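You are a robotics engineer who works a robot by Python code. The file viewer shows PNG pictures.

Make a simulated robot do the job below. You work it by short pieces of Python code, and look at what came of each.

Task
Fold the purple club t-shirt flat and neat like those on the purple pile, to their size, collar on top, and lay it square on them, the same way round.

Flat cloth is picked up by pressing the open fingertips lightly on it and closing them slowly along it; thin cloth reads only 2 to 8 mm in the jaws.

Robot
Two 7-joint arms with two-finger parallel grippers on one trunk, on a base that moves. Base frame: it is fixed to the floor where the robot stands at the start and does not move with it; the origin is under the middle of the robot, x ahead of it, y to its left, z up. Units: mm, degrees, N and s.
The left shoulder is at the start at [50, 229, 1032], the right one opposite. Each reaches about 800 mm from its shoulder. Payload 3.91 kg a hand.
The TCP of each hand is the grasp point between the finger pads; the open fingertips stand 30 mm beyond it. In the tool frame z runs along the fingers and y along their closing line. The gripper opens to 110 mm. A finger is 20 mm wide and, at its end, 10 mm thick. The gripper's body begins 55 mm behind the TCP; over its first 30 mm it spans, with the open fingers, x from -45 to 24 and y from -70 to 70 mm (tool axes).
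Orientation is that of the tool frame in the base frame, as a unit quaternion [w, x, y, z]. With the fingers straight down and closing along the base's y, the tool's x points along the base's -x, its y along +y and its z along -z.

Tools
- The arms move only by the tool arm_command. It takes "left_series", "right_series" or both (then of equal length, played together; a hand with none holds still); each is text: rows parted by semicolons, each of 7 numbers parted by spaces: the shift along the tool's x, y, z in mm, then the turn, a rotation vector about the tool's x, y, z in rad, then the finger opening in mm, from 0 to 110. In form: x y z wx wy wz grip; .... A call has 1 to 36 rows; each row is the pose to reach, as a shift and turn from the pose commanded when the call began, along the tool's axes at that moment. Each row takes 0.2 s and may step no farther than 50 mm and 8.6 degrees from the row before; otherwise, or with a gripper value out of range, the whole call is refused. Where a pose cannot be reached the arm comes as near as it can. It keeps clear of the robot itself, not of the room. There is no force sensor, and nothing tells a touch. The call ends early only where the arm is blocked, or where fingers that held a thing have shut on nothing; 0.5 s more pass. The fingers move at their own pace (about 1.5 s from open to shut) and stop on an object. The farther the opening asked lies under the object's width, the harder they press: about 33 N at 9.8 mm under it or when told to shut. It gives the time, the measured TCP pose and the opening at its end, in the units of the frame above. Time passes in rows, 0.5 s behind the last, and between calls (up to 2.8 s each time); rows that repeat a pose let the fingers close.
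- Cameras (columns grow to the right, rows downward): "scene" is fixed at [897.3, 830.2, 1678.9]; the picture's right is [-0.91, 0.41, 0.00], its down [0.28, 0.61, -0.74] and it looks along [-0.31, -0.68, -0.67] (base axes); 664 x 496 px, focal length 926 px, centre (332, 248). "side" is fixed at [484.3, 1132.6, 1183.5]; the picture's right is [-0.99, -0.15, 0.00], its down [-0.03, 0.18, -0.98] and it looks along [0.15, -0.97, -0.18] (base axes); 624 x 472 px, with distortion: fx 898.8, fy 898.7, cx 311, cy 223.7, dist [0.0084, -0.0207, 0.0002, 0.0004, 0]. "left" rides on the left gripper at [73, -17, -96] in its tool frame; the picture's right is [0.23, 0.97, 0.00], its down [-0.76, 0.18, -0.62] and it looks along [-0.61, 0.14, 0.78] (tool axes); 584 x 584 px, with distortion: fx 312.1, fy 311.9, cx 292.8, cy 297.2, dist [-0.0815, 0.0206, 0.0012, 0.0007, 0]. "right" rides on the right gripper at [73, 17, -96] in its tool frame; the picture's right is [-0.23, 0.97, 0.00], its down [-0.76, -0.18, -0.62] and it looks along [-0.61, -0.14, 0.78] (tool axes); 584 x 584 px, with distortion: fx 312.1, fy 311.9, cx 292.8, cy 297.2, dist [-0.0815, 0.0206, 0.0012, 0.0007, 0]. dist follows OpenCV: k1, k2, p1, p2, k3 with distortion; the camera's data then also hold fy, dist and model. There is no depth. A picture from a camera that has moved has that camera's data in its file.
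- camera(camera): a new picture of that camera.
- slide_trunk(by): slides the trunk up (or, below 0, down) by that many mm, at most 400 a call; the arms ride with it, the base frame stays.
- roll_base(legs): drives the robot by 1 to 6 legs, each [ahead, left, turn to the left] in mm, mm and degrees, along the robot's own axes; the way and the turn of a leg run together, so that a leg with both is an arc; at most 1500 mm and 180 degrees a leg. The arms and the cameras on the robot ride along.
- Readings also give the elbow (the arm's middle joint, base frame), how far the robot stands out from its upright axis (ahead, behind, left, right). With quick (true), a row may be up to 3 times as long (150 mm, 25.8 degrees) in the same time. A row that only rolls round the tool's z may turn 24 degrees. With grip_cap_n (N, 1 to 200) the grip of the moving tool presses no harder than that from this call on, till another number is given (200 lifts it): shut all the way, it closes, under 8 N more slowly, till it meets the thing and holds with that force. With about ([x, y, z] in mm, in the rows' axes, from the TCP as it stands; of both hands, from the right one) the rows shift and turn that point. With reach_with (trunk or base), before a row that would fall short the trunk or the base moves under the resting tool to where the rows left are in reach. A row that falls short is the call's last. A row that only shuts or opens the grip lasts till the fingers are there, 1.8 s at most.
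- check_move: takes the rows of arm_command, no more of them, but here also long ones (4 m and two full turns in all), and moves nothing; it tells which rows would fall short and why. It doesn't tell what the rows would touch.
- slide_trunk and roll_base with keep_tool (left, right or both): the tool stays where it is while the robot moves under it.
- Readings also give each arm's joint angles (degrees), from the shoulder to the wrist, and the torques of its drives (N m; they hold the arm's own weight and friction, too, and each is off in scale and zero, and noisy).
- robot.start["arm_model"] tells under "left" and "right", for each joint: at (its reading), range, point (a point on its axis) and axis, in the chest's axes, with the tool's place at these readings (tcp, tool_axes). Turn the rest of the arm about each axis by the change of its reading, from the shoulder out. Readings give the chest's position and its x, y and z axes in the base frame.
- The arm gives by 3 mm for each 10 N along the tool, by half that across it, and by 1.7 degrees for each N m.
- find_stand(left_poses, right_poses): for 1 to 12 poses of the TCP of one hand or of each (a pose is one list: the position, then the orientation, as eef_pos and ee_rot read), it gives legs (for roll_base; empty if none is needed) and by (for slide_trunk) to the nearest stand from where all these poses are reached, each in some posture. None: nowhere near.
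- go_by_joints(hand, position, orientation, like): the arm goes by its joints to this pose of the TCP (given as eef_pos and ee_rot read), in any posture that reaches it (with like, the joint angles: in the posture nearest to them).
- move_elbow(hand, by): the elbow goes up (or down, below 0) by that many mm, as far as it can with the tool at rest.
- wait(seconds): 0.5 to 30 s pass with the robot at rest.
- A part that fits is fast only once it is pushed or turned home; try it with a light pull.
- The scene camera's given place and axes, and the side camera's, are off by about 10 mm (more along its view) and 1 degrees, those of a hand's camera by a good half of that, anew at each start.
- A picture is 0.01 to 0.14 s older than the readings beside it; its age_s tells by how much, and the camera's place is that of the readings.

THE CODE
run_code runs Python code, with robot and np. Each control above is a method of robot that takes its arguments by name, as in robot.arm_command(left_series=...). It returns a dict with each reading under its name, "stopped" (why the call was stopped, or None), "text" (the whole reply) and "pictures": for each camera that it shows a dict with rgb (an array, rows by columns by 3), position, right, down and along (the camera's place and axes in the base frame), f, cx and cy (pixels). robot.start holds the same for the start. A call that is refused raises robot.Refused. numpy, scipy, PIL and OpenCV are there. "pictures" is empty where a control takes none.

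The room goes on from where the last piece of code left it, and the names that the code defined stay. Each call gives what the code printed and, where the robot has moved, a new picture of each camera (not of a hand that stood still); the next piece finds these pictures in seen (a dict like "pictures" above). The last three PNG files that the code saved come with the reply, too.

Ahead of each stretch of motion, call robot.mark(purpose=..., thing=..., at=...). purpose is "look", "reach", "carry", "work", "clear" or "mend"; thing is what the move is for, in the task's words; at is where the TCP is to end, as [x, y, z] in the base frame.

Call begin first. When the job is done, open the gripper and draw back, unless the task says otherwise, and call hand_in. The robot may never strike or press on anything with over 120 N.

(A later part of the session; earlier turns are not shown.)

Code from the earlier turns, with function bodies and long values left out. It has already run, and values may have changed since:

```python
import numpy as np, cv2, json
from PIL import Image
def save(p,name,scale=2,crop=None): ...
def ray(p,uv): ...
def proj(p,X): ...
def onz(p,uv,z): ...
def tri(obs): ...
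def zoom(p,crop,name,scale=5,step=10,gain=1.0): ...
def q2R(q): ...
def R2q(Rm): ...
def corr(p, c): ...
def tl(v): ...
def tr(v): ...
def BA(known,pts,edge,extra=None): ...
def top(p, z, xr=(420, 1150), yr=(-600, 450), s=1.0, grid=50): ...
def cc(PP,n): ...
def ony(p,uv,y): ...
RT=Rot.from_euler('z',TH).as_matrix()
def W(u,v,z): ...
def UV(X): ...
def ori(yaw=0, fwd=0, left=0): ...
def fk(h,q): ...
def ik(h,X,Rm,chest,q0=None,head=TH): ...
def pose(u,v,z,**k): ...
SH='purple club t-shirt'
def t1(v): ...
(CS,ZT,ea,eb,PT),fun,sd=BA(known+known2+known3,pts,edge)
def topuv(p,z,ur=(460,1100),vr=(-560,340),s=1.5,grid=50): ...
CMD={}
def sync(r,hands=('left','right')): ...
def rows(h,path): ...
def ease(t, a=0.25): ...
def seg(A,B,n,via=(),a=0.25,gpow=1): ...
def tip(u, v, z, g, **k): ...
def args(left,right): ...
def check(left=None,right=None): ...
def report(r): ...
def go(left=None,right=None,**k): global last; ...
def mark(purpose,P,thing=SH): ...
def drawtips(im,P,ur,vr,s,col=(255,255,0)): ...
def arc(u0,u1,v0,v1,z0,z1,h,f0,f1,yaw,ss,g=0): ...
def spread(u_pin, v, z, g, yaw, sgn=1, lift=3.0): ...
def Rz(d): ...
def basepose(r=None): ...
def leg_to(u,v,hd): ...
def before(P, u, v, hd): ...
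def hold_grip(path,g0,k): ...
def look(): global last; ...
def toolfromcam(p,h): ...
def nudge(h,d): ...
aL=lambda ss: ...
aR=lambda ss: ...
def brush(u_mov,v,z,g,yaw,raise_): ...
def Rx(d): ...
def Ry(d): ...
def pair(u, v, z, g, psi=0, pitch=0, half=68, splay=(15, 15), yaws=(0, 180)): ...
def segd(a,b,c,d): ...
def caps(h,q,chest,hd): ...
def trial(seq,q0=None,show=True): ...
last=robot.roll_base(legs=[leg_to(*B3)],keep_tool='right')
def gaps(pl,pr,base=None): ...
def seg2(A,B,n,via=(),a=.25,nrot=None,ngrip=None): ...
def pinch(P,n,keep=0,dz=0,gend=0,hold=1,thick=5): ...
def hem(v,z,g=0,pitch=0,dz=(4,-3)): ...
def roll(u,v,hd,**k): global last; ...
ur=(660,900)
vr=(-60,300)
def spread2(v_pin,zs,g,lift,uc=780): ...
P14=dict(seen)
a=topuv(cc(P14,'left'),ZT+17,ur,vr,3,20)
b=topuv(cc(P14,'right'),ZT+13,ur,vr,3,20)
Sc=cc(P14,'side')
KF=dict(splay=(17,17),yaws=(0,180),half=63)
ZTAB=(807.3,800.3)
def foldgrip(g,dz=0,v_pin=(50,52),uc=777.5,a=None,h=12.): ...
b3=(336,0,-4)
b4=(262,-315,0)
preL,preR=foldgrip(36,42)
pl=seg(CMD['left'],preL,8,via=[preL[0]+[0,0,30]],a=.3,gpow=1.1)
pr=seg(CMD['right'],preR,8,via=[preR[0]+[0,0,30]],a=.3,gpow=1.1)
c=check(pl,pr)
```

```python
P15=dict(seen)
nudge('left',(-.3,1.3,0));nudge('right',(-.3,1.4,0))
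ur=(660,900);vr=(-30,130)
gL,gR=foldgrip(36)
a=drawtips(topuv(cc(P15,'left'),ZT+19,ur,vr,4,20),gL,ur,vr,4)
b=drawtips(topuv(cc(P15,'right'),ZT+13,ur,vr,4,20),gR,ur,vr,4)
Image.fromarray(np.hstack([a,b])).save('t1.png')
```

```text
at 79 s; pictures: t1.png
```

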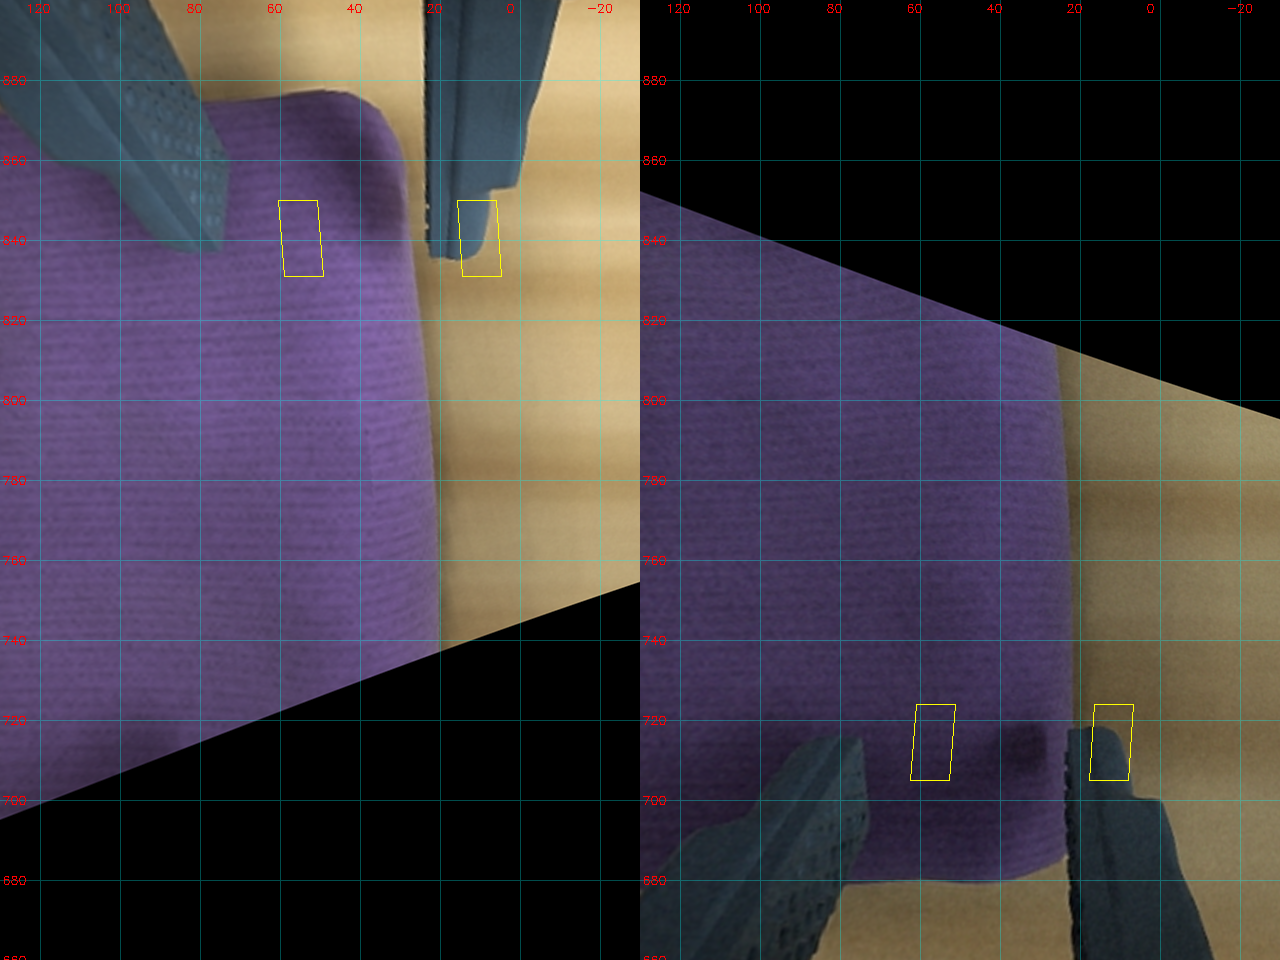

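```python
VP=(56.5,52.5)
gL,gR=foldgrip(36,-1.5,VP)
mark('reach',gL)
go(seg(CMD['left'],gL,6,a=.4),seg(CMD['right'],gR,6,a=.4))
```

```text
left 6 rows, max step 11.8 mm 0.0 deg
right 6 rows, max step 11.7 mm 0.0 deg
stopped: None t 80.1
left tip uvz [841.   38.6 815.4] err [ 0.3 -0.2  2.1] ang 0.6 w 36.3 q [  96.3    5.5 -105.4   56.6  -70.9  102.  -124.4] tq [14.19, 1.73, 3.97, -1.55, -0.4, 0.07, 0.0] elbow [ 711.   214.9 1059.9]
right tip uvz [714.9  34.7 809.3] err [ 0.3 -0.3  2.9] ang 0.3 w 36.1 q [  84.5   15.7  -88.7  116.8 -113.8   80.8  100.1] tq [13.55, -0.42, 4.02, 0.3, -0.17, -0.24, -0.08] elbow [ 666.9 -316.3 1002.9]
chest [ 335.2    0.7 1031.2]
at 80 s; pictures: scene, right, left, side
```

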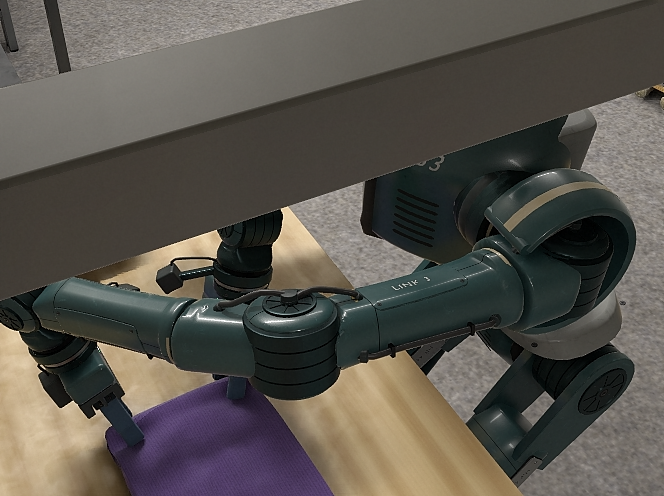

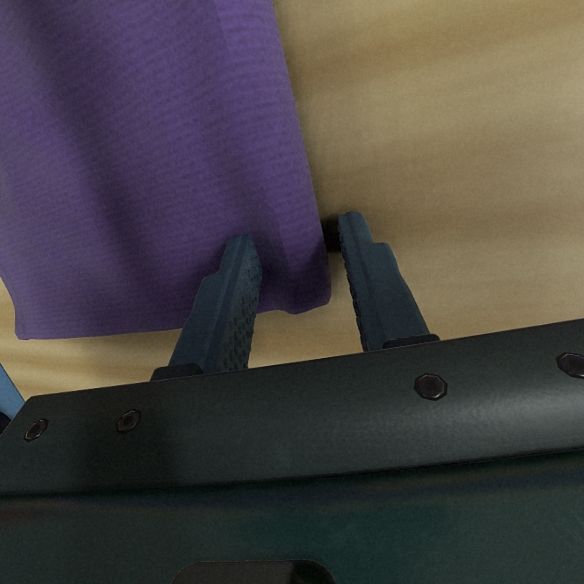

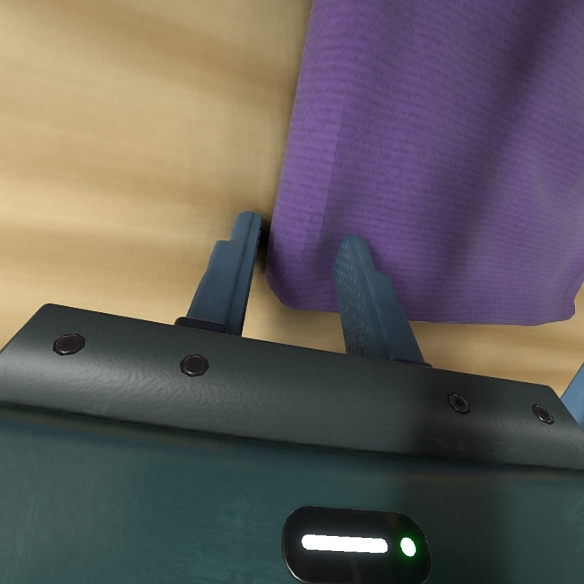

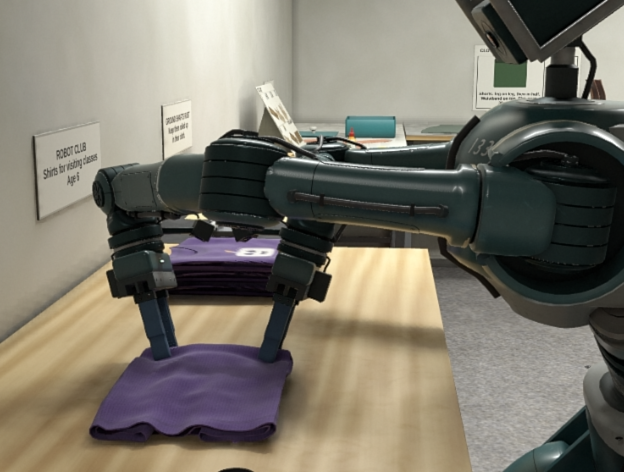

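```python
pl=[];pr=[]
for g in [32,28,24,20,16,12,6,0,0]:
    a,b=foldgrip(max(g,12),-1.2,VP,h=12.8);pl.append((a[0],a[1],g));pr.append((b[0],b[1],g))
c=check(pl,pr)
if 'every row' in c['text']:
    mark('reach',pl[-1]);go(pl,pr)
```

```text
left 9 rows, max step 2.0 mm 4.0 deg
right 9 rows, max step 2.0 mm 4.0 deg
every row is in reach
left 9 rows, max step 2.0 mm 4.0 deg
right 9 rows, max step 2.0 mm 4.0 deg
stopped: None t 87.1
left tip uvz [840.4  51.4 818.4] err [-0.2  0.1  2.3] ang 0.3 w 7.1 q [  96.    -2.6 -111.    48.   -74.2  111.  -124.4] tq [14.36, 1.34, 3.32, -1.68, -0.41, -0.14, 0.0] elbow [ 706.8  171.9 1055.9]
right tip uvz [714.2  47.1 811.2] err [-0.3 -0.1  2.1] ang 0.1 w 8.8 q [  78.3   22.5  -85.9  121.1 -119.6   69.6  100.8] tq [14.0, -0.81, 4.4, 1.16, -0.17, -0.16, -0.02] elbow [ 650.4 -350.9  972.9]
chest [ 335.3    0.7 1031. ]
at 87 s; pictures: scene, right, left, side
```

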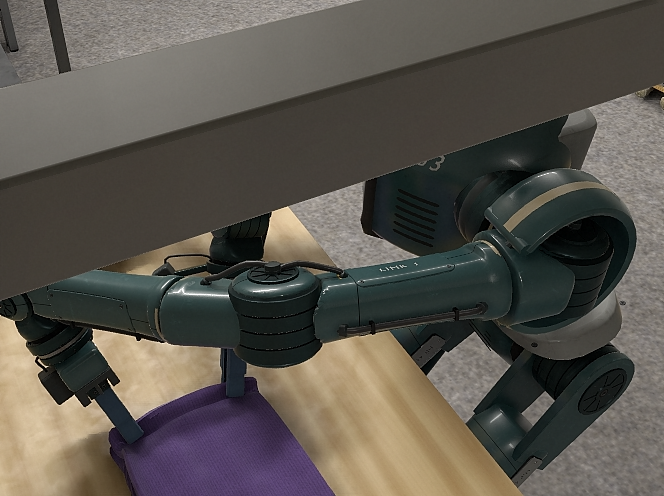

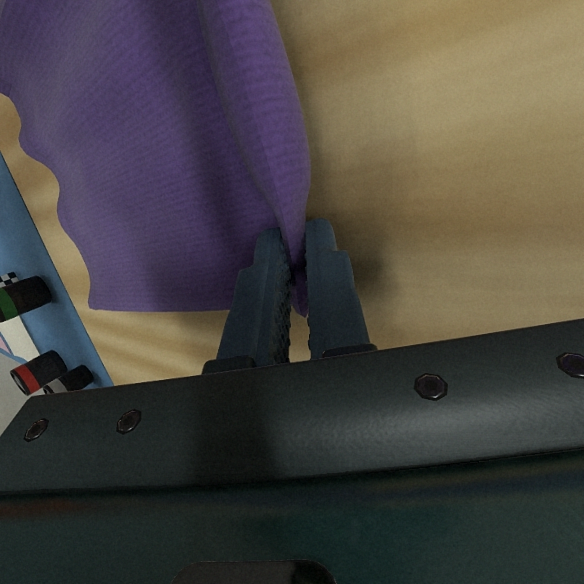

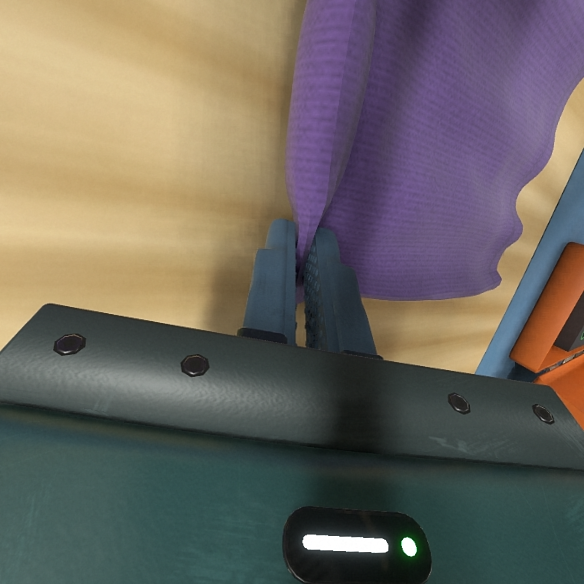

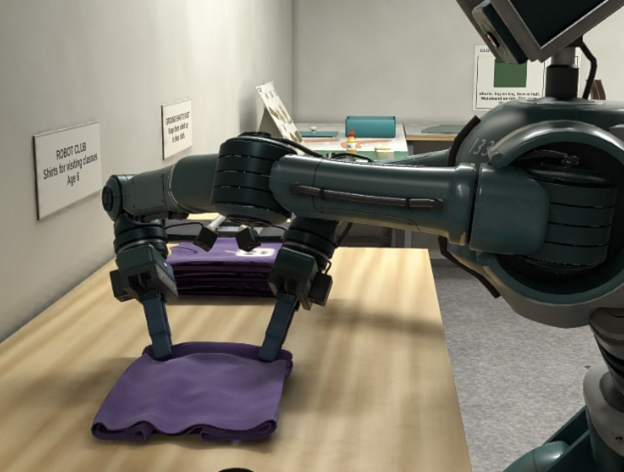

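```python
def carry(u,v,z,psi,pitch,g=0,skew=0.,dz=(3.5,-3.5)):
    out=pair(u,v,z,g,psi=psi,pitch=pitch,**KF);d=RT@Rz(psi)@np.array([0,1.,0])
    return [(P[0]+np.array([0,0,dz[i]])+d*skew*(1,-1)[i],P[1],P[2]) for i,P in enumerate(out)]
def bez(ctl,n,a=.25):
    ctl=[np.array(c,float) for c in ctl];out=[]
    for i in range(1,n+1):
        s=ease(i/n,a);c=ctl
        while len(c)>1: c=[(1-s)*c[j]+s*c[j+1] for j in range(len(c)-1)]
        out.append(c[0])
    return out
def two(params,f=carry):
    PP=[f(*p) for p in params];return [p[0] for p in PP],[p[1] for p in PP]
par=bez([(777.5,49.2,812.6,0,28,0,2),(777.5,60,900,0,20,0,1),(772,65,990,0,3,0,0),(765,55,1060,0,-5,0,0)],14)
pl,pr=two(par)
c=check(pl,pr)
if 'every row' in c['text']:
    robot.mark(purpose='carry',thing=SH,at=[float(v) for v in W(715,-300,895)]);go(pl,pr)
```

```text
left 14 rows, max step 25.7 mm 3.6 deg
right 14 rows, max step 25.8 mm 3.6 deg
every row is in reach
left 14 rows, max step 25.7 mm 3.6 deg
right 14 rows, max step 25.8 mm 3.6 deg
stopped: None t 90.2
left tip uvz [ 828.    56.3 1064.1] err [0.  1.4 0.6] ang 0.3 w 6.5 q [ 119.7   13.   -99.    51.   -49.   114.7 -131.5] tq [15.32, 0.93, 4.48, -2.58, -0.1, -0.05, 0.02] elbow [ 672.3  257.1 1181. ]
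right tip uvz [ 703.2   55.2 1056.8] err [1.3 0.2 0.3] ang 0.3 w 8.2 q [126.8  -1.2 -82.8  87.  -70.5 101.1  85.3] tq [14.95, 4.52, 4.88, -3.98, -0.24, 0.09, 0.0] elbow [ 617.5 -222.  1219. ]
chest [ 336.     0.7 1031.4]
at 91 s; pictures: scene, right, left, side
```

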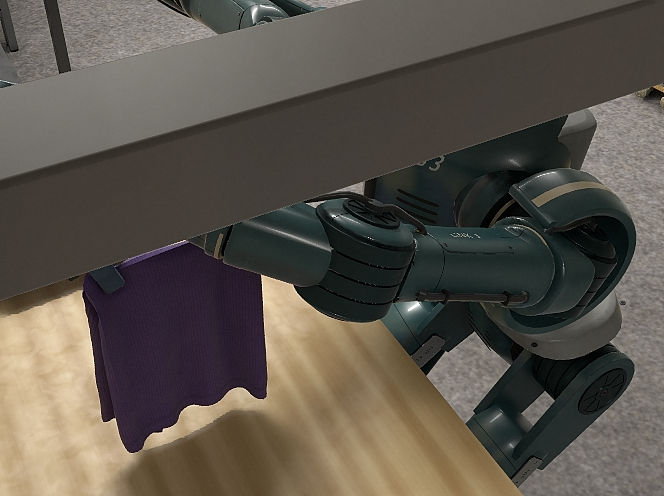

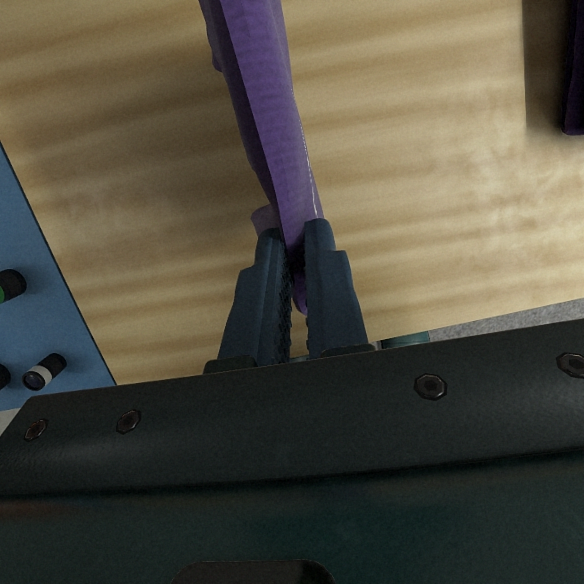

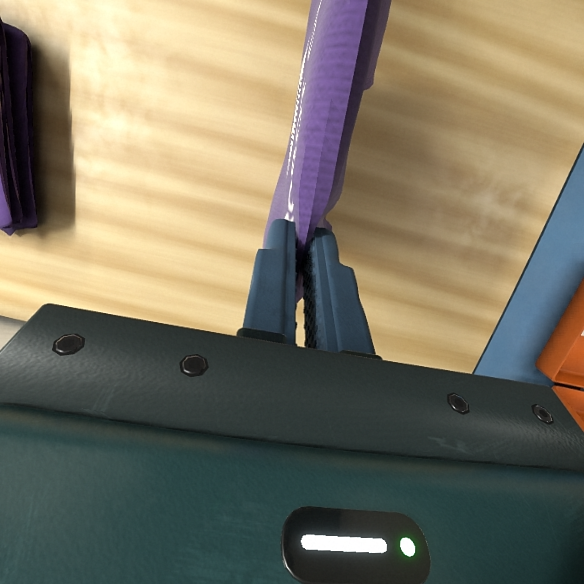

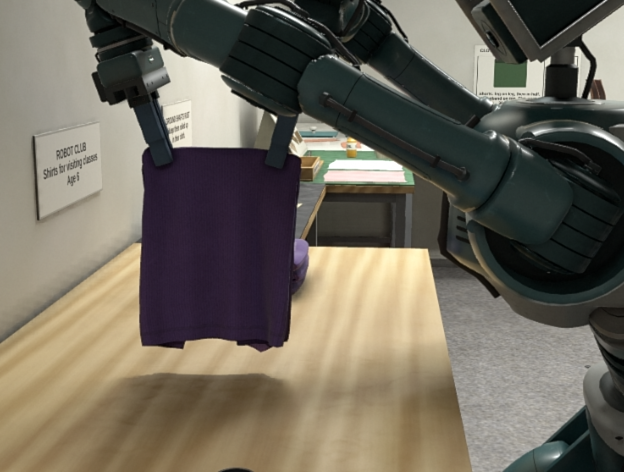

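```python
P16=dict(seen)
zoom(P16['side'],(110,120,330,370),'z1.png',4,gain=1.9)
Sc=cc(P16,'side')
def onv(p,uv,v):
    o,d=ray(p,uv);o=UV(o);d=UV(d);return o+d*(v-o[1])/d[1]
for uv,v in[((148,148),55),((220,148),55),((296,154),55),((141,345),80),((220,341),80),((283,346),70),((268,351),50),((160,165),62),((275,167),62)]: print(uv,onv(Sc,uv,v))
par=bez([(765,55,1060,0,-5),(772,35,1095,15,-10),(820,-20,1110,60,-28),(895,-55,1105,86,-38)],16,a=.2)
pl,pr=two(par)
gaps(pl,pr);c=check(pl,pr)
```

```text
(148, 148) [ 852.5   55.  1076.1]
(220, 148) [ 766.2   55.  1077.2]
(296, 154) [ 676.5   55.  1071.2]
(141, 345) [862.   80.  840.3]
(220, 341) [765.4  80.  848.4]
(283, 346) [690.7  70.  841.1]
(268, 351) [711.6  50.  827.3]
(160, 165) [ 836.8   62.  1057. ]
(275, 167) [ 700.4   62.  1056.5]
0 | l [ 122   13 -104   51  -45  113 -132] e0 elb z1189 | r [127  -1 -83  88 -71 101  85] e0 elb z1220 gap 20
2 | l [ 122   14 -103   50  -44  112 -128] e0 elb z1192 | r [127   1 -82  88 -71 102  78] e0 elb z1221 gap 20
4 | l [ 124   17 -103   53  -41  106 -118] e0 elb z1196 | r [127   5 -81  90 -73 104  64] e0 elb z1220 gap 20
6 | l [ 126   22 -103   60  -40   96 -105] e0 elb z1200 | r [126  11 -80  93 -77 104  46] e0 elb z1215 gap 20
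8 | l [ 129   28 -105   70  -43   83  -90] e0 elb z1207 | r [124  18 -80  96 -83 101  25] e0 elb z1204 gap 20
10 | l [ 134   30 -109   80  -49   69  -72] e0 elb z1220 | r [121  25 -80  97 -89  95   3] e0 elb z1185 gap 20
12 | l [ 140   28 -115   86  -57   58  -52] e0 elb z1242 | r [117  31 -79  95 -92  86 -19] e0 elb z1161 gap 20
14 | l [ 143   24 -119   88  -62   54  -39] e0 elb z1256 | r [114  33 -78  91 -93  80 -33] e0 elb z1145 gap 20
end | l [ 143   23 -120   88  -63   54  -38] e0 elb z1258 | r [113  33 -78  91 -93  80 -34] e0 elb z1143 gap 20
left 16 rows, max step 9.8 mm 8.4 deg
right 16 rows, max step 26.1 mm 8.4 deg
every row is in reach
at 92 s; pictures: scene, side, z1.png
```

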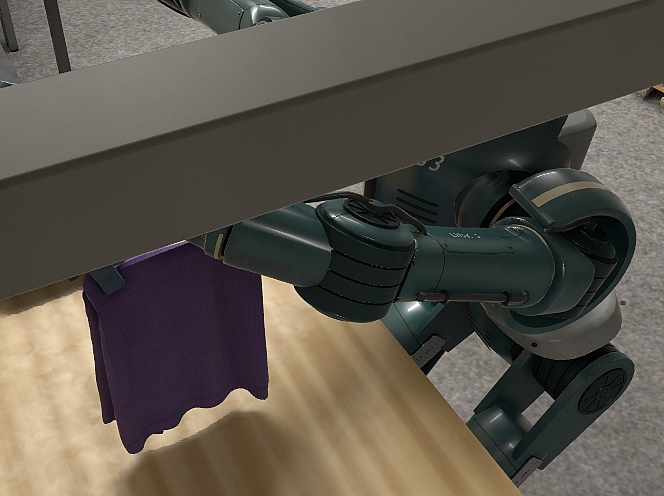

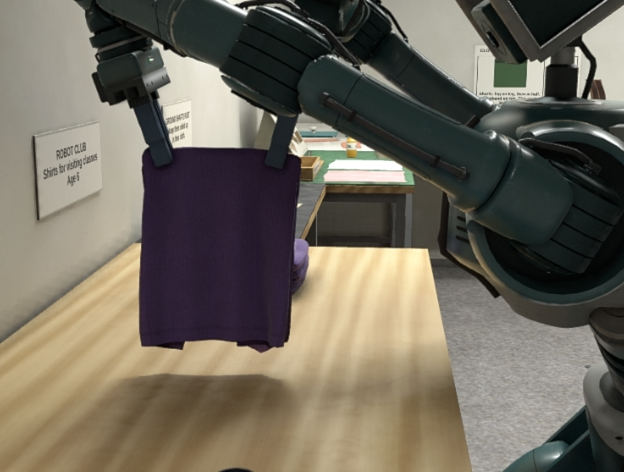

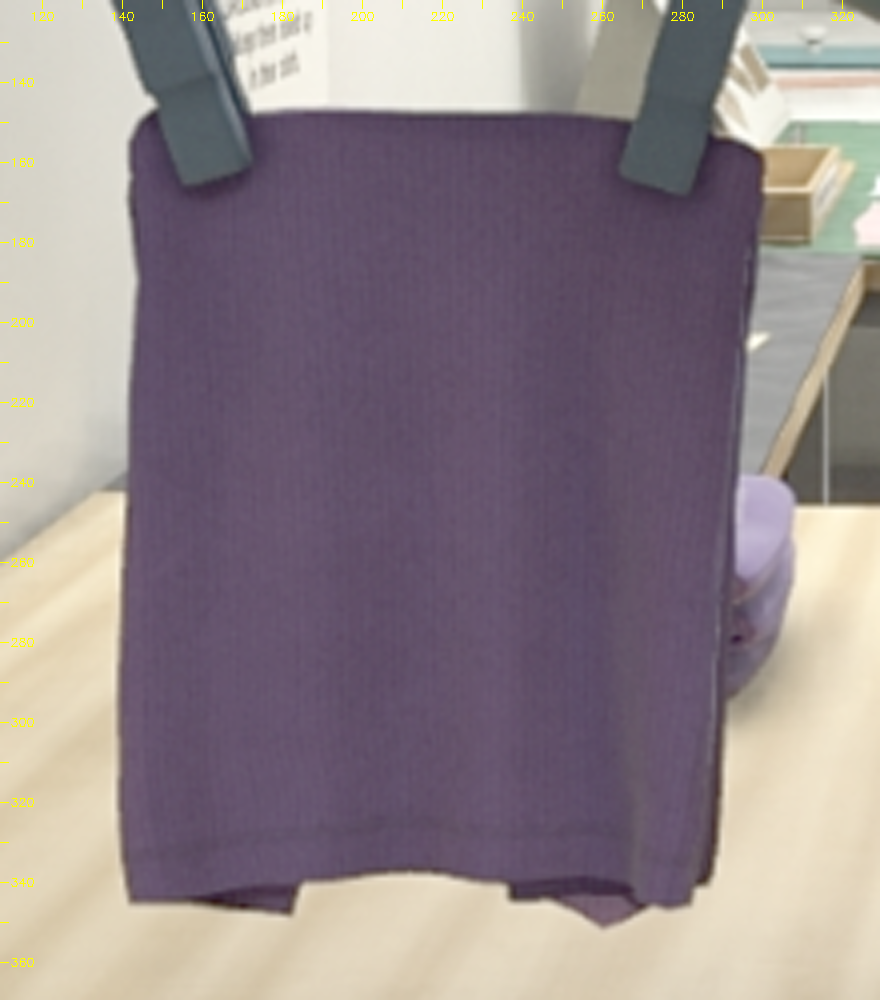

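```python
par=bez([(765,55,1060,0,-5),(770,42,1095,12,-9),(805,5,1112,42,-19)],9,a=.3)
pl,pr=two(par)
b4=(250,-335,0)
c=check(pl,pr)
if 'every row' in c['text']:
    go(pl,pr)
    if not last['stopped']: roll(*b4)
```

```text
left 9 rows, max step 9.6 mm 8.1 deg
right 9 rows, max step 21.5 mm 8.1 deg
every row is in reach
left 9 rows, max step 9.6 mm 8.1 deg
right 9 rows, max step 21.5 mm 8.1 deg
stopped: None t 94.6
left tip uvz [ 851.5   47.8 1115.8] err [-0.4  0.8  0.2] ang 0.4 w 6.5 q [126.9  25.4 -99.9  63.8 -44.   91.8 -92.9] tq [13.44, 0.63, 5.2, -3.24, -0.1, -0.43, 0.06] elbow [ 641.6  324.7 1202. ]
right tip uvz [ 759.5  -36.4 1108.5] err [1.4 0.9 0.1] ang 0.4 w 8.0 q [129.8  15.3 -84.3  91.8 -75.5  99.5  29.2] tq [15.25, 1.27, 4.4, -4.56, -0.47, 0.05, -0.03] elbow [ 597.4 -309.8 1228. ]
chest [ 336.     0.7 1031.6]
leg [-74.3, -338.6, 3.97]
stopped: None t 98.7
left tip uvz [ 762.9 -256.3 1115.6] err [ 1.5 -3.1 -0. ] ang 0.5 w 6.5 q [126.9  25.5 -99.9  63.8 -44.   91.8 -93. ] tq [13.65, 0.61, 5.05, -3.09, -0.12, -0.53, 0.11] elbow [ 535.1    5.9 1202. ]
right tip uvz [ 676.4 -346.5 1108.5] err [ 2.7 -2.7  0.1] ang 0.4 w 8.0 q [129.8  15.2 -84.4  91.7 -75.4  99.5  29.3] tq [16.13, 1.14, 5.0, -4.37, -0.38, 0.03, -0.04] elbow [ 532.  -629.8 1228.1]
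chest [ 251.3 -336.8 1031.7]
[277.7, -315.2, 4.4] [ 275.5 -314.4    0. ] 4.5
at 99 s; pictures: scene, right, left, side
```

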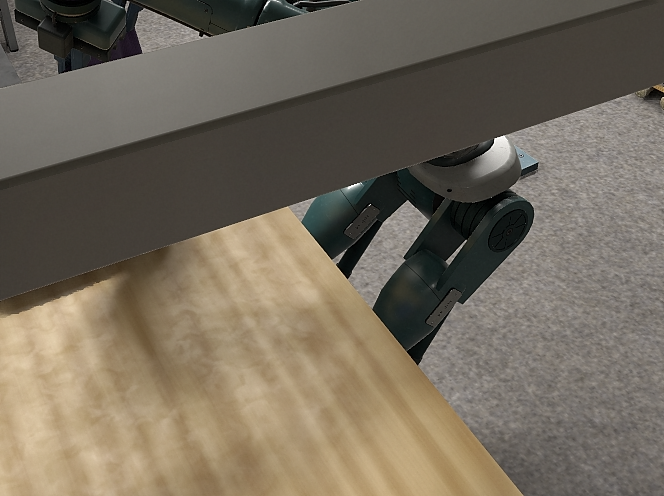

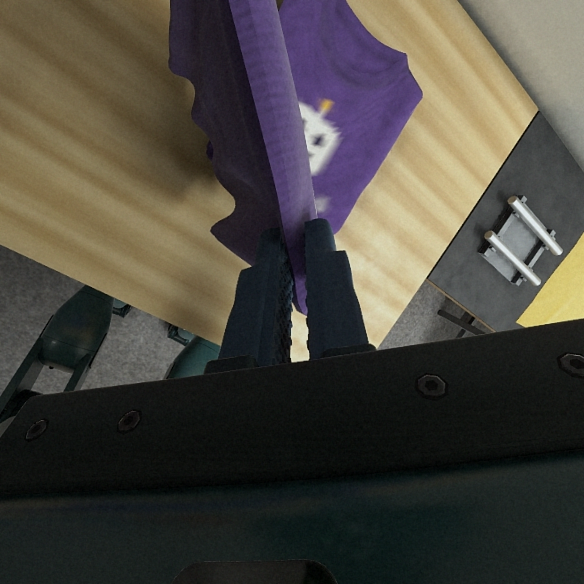

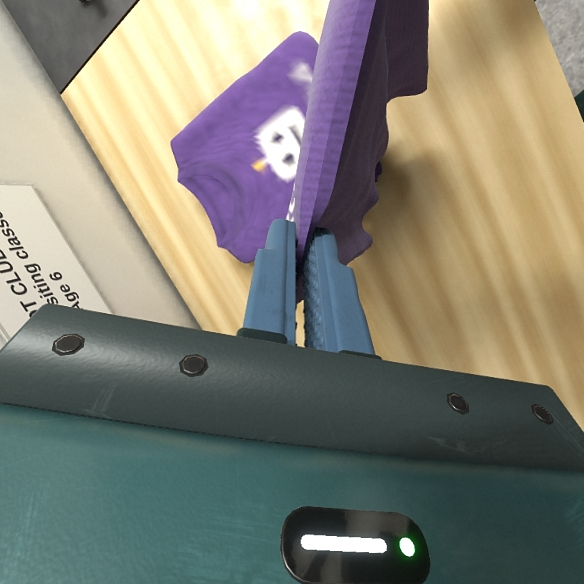

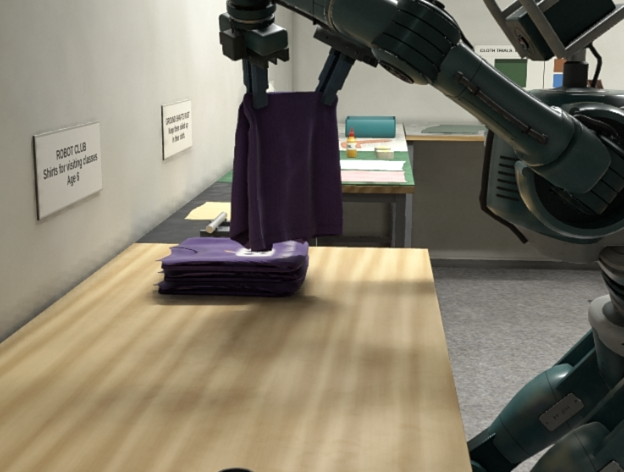

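```python
P17=dict(seen)
nudge('left',(1.6,-3,0));nudge('right',(1.6,-3,0))
ur=(660,1000);vr=(-500,-230)
a=topuv(cc(P17,'left'),854,ur,vr,2.7,20);b=topuv(cc(P17,'right'),850,ur,vr,2.7,20)
Image.fromarray(np.hstack([a,b])).save('t1.png')
zoom(P17['side'],(140,60,380,310),'z1.png',4,gain=1.9)
```

```text
at 99 s; pictures: t1.png, z1.png
```

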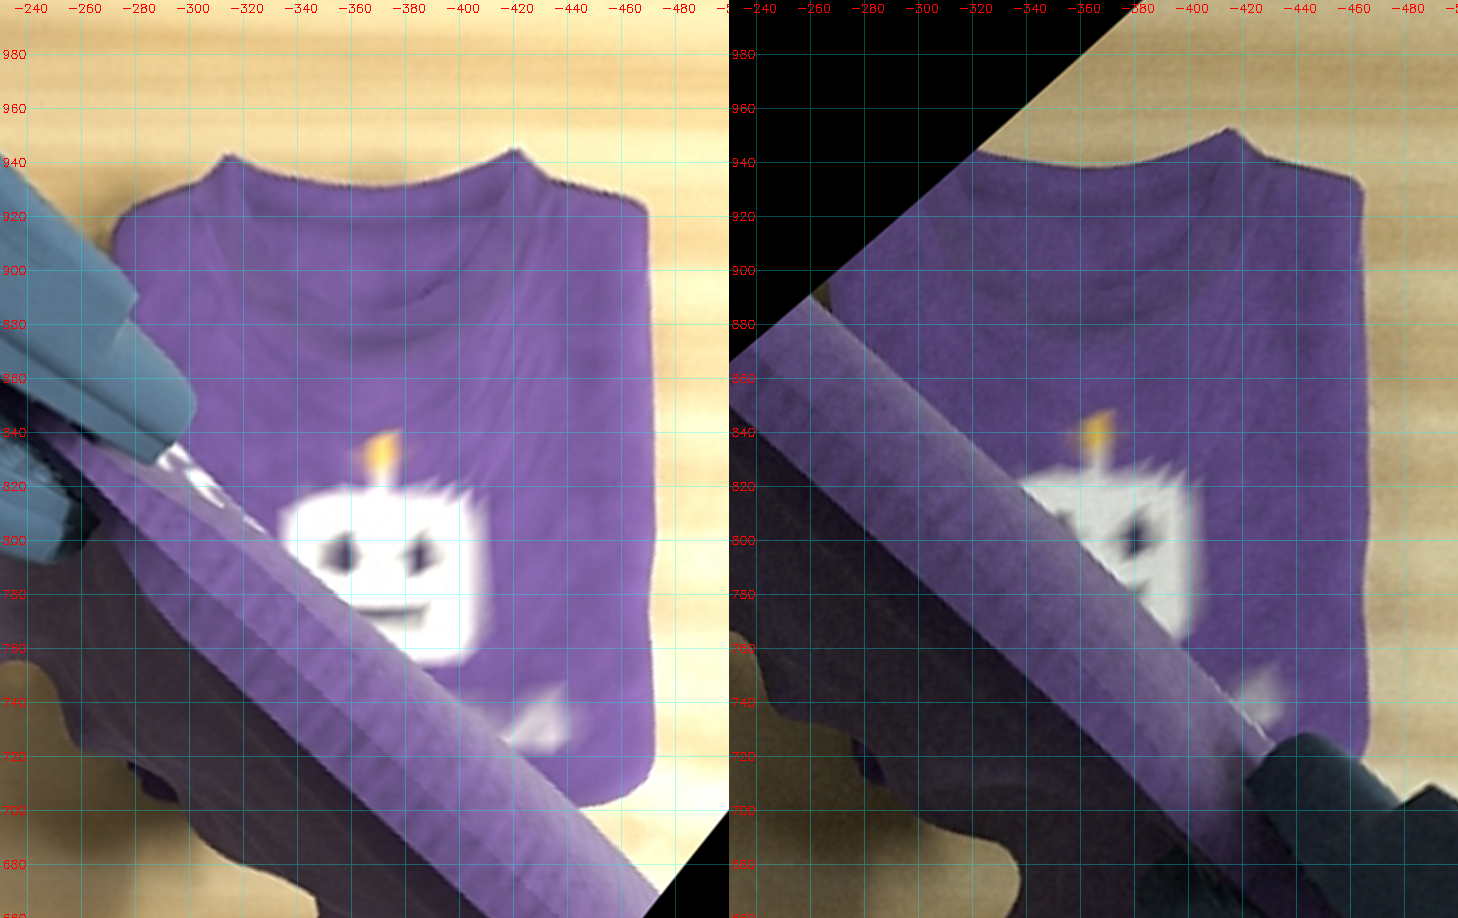

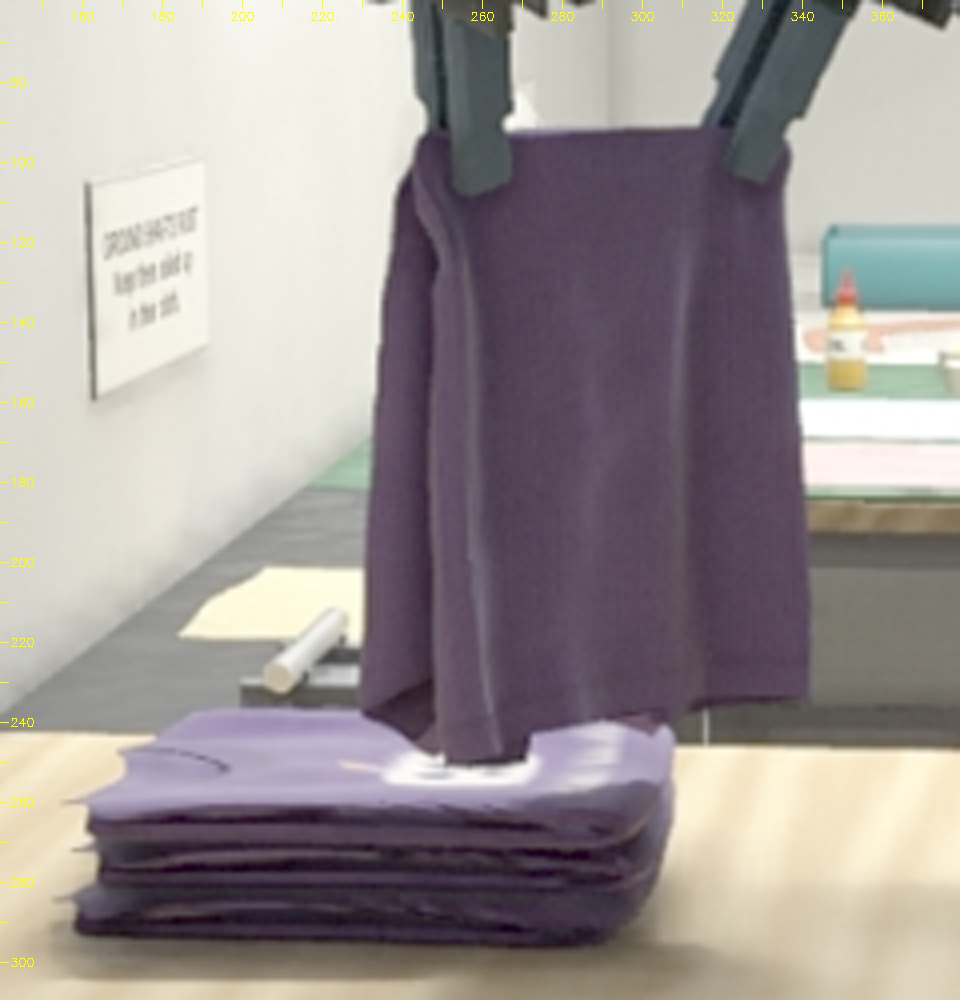

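```python
mid=UV((CMD['left'][0]+30*CMD['left'][1][:,2]+CMD['right'][0]+30*CMD['right'][1][:,2])/2);print(mid)
VC=-368
par=bez([(*mid,46.2,-19),(790,-340,1116,70,-28),(900,VC,1118,90,-38),(975,VC,1125,90,-42),(968,VC,1095,90,-42),(966,VC,1047,90,-42)],20,a=.25)
for p in par[8:]: print(np.round(p))
pl,pr=two(par)
lay=bez([(966,VC,1047,90,-42),(890,VC,1042,90,-44),(830,VC,965,90,-48),(765,VC,885,90,-52),(718,VC,874,90,-52)],16,a=.2)
l2,r2=two(lay)
gaps(pl+l2,pr+r2);c=check(pl+l2,pr+r2)
```

```text
[ 719.2 -301.3 1112. ]
[ 892. -358. 1116.   83.  -36.]
[ 913. -362. 1114.   86.  -38.]
[ 931. -364. 1111.   87.  -39.]
[ 945. -366. 1106.   89.  -40.]
[ 955. -367. 1100.   89.  -41.]
[ 962. -368. 1092.   90.  -42.]
[ 966. -368. 1081.   90.  -42.]
[ 967. -368. 1070.   90.  -42.]
[ 967. -368. 1061.   90.  -42.]
[ 966. -368. 1053.   90.  -42.]
[ 966. -368. 1049.   90.  -42.]
[ 966. -368. 1047.   90.  -42.]
0 | l [ 127   26 -100   64  -44   91  -92] e0 elb z1203 | r [130  16 -84  92 -76  99  28] e0 elb z1227 gap 20
2 | l [ 128   26 -101   65  -46   86  -87] e0 elb z1205 | r [128  19 -85  92 -79  97  18] e0 elb z1218 gap 20
4 | l [ 128   24 -104   65  -50   77  -78] e0 elb z1209 | r [125  23 -86  88 -85  92  -1] e0 elb z1200 gap 20
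6 | l [ 129   20 -107   62  -55   69  -68] e0 elb z1212 | r [120  24 -86  80 -89  84 -23] e0 elb z1181 gap 20
8 | l [ 127   15 -110   56  -59   64  -63] e0 elb z1211 | r [117  23 -86  69 -90  77 -40] e0 elb z1165 gap 20
10 | l [ 125   10 -112   49  -61   61  -62] e0 elb z1202 | r [113  20 -85  58 -90  72 -52] e0 elb z1152 gap 20
12 | l [ 122    7 -113   44  -62   58  -62] e0 elb z1192 | r [111  18 -85  52 -90  69 -59] e0 elb z1142 gap 20
14 | l [ 121    7 -114   45  -63   55  -60] e0 elb z1184 | r [109  18 -85  51 -91  66 -61] e0 elb z1132 gap 20
16 | l [ 120    9 -115   49  -65   52  -58] e0 elb z1179 | r [107  19 -86  55 -92  64 -59] e0 elb z1122 gap 20
18 | l [ 120    9 -116   51  -66   50  -57] e0 elb z1177 | r [106  20 -86  57 -93  62 -58] e0 elb z1116 gap 20
20 | l [ 120   10 -116   53  -66   49  -55] e0 elb z1179 | r [106  21 -87  59 -93  62 -57] e0 elb z1115 gap 20
22 | l [ 125   14 -120   67  -70   45  -46] e0 elb z1197 | r [107  27 -88  71 -96  62 -49] e0 elb z1114 gap 20
24 | l [ 131   18 -125   84  -80   38  -30] e0 elb z1218 | r [ 106   34  -89   88 -103   60  -37] e0 elb z1105 gap 20
26 | l [ 133   21 -128   99  -98   35  -10] e0 elb z1223 | r [ 103   40  -91  103 -113   59  -26] e0 elb z1089 gap 20
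28 | l [ 130   25 -126  111 -119   40    9] e0 elb z1206 | r [  99   45  -92  115 -124   60  -16] e0 elb z1070 gap 20
30 | l [ 125   27 -125  121 -134   48   21] e0 elb z1184 | r [  95   48  -94  125 -135   62   -8] e0 elb z1049 gap 20
32 | l [ 121   27 -125  128 -143   56   29] e0 elb z1168 | r [  91   49  -95  132 -145   65   -2] e0 elb z1032 gap 20
34 | l [ 120   27 -125  132 -146   60   32] e0 elb z1162 | r [  89   50  -96  136 -148   67    1] e0 elb z1026 gap 20
end | l [ 120   27 -125  132 -146   60   32] e0 elb z1162 | r [  89   50  -96  136 -148   67    1] e0 elb z1025 gap 20
left 36 rows, max step 27.7 mm 6.6 deg
right 36 rows, max step 36.0 mm 6.6 deg
every row is in reach
at 99 s; pictures: scene, side
```

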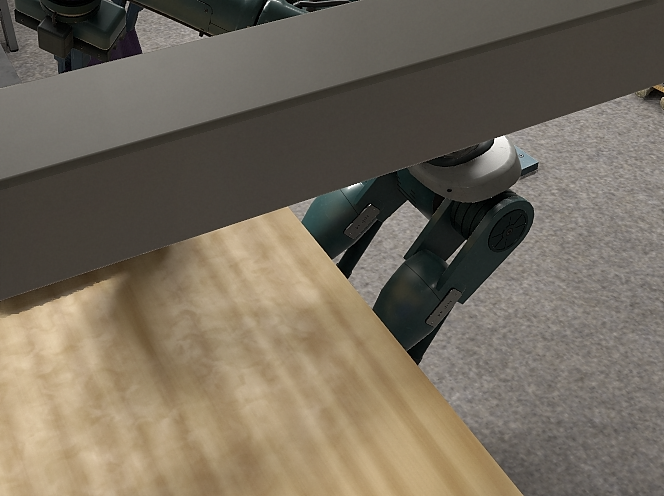

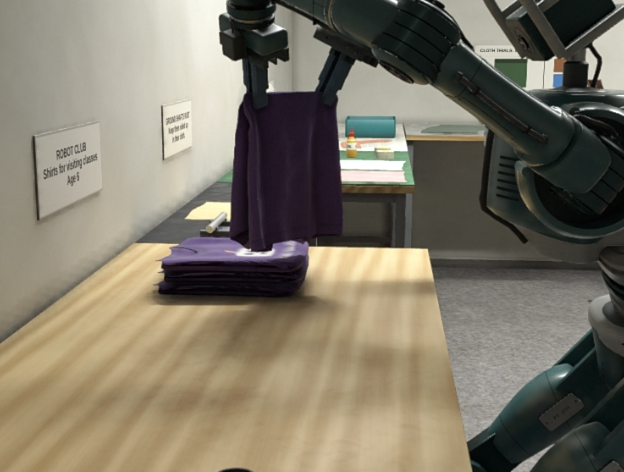

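```python
robot.mark(purpose='carry',thing=SH,at=[float(v) for v in l2[-1][0]])
go(pl,pr)
```

```text
left 20 rows, max step 21.3 mm 6.6 deg
right 20 rows, max step 36.0 mm 6.6 deg
stopped: None t 103.3
left tip uvz [ 965.9 -307.1 1050.4] err [-0.1 -1.9 -0.1] ang 0.6 w 6.3 q [ 119.     9.7 -114.6   51.3  -66.8   50.4  -56.4] tq [16.46, 1.35, 4.5, -3.92, -0.46, -0.85, 0.09] elbow [ 576.9  -75.4 1174. ]
right tip uvz [ 966.3 -433.4 1042.4] err [ 0.3 -2.1 -0.9] ang 0.6 w 8.0 q [105.   20.  -84.1  56.5 -94.8  63.8 -57.4] tq [23.33, -0.11, 5.67, -0.86, -0.28, -1.05, -0.06] elbow [ 587.3 -655.3 1111.1]
chest [ 251.3 -337.1 1031.3]
at 104 s; pictures: scene, right, left, side
```

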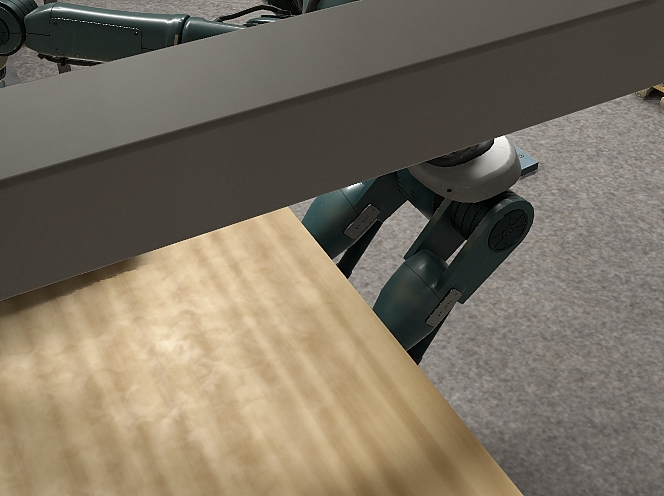

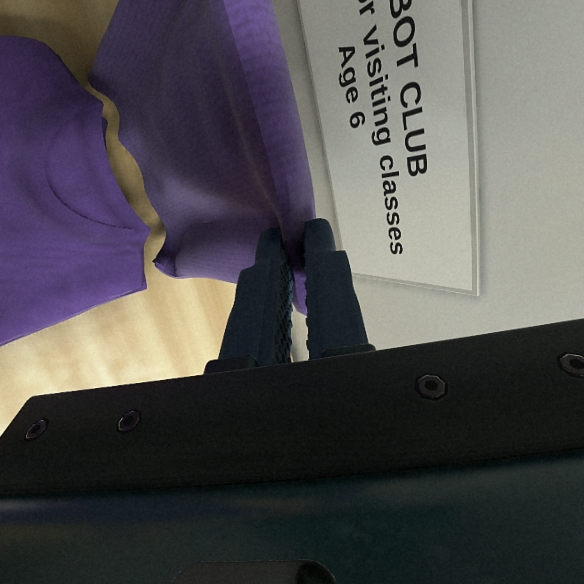

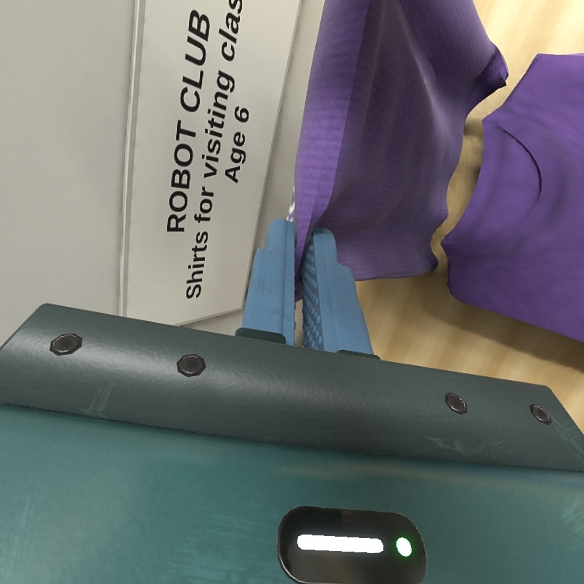

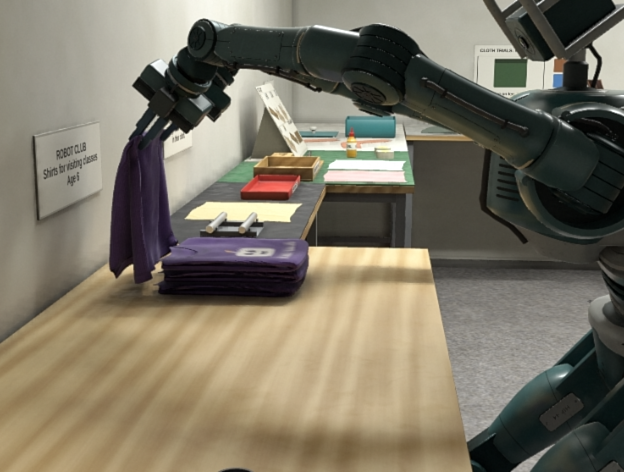

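```python
P18=dict(seen)
zoom(P18['side'],(90,110,230,310),'z1.png',6,gain=2.0)
ur=(840,1040);vr=(-500,-230)
a=topuv(cc(P18,'left'),852,ur,vr,2.7,20);b=topuv(cc(P18,'right'),848,ur,vr,2.7,20)
c=topuv(cc(P18,'left'),830,ur,vr,2.7,20);d=topuv(cc(P18,'right'),826,ur,vr,2.7,20)
Image.fromarray(np.vstack([np.hstack([a,b]),np.hstack([c,d])])).save('t1.png')
zoom(P18['left'],(400,0,584,140),'z2.png',5,gain=1.6)
```

```text
at 104 s; pictures: z1.png, t1.png, z2.png
```

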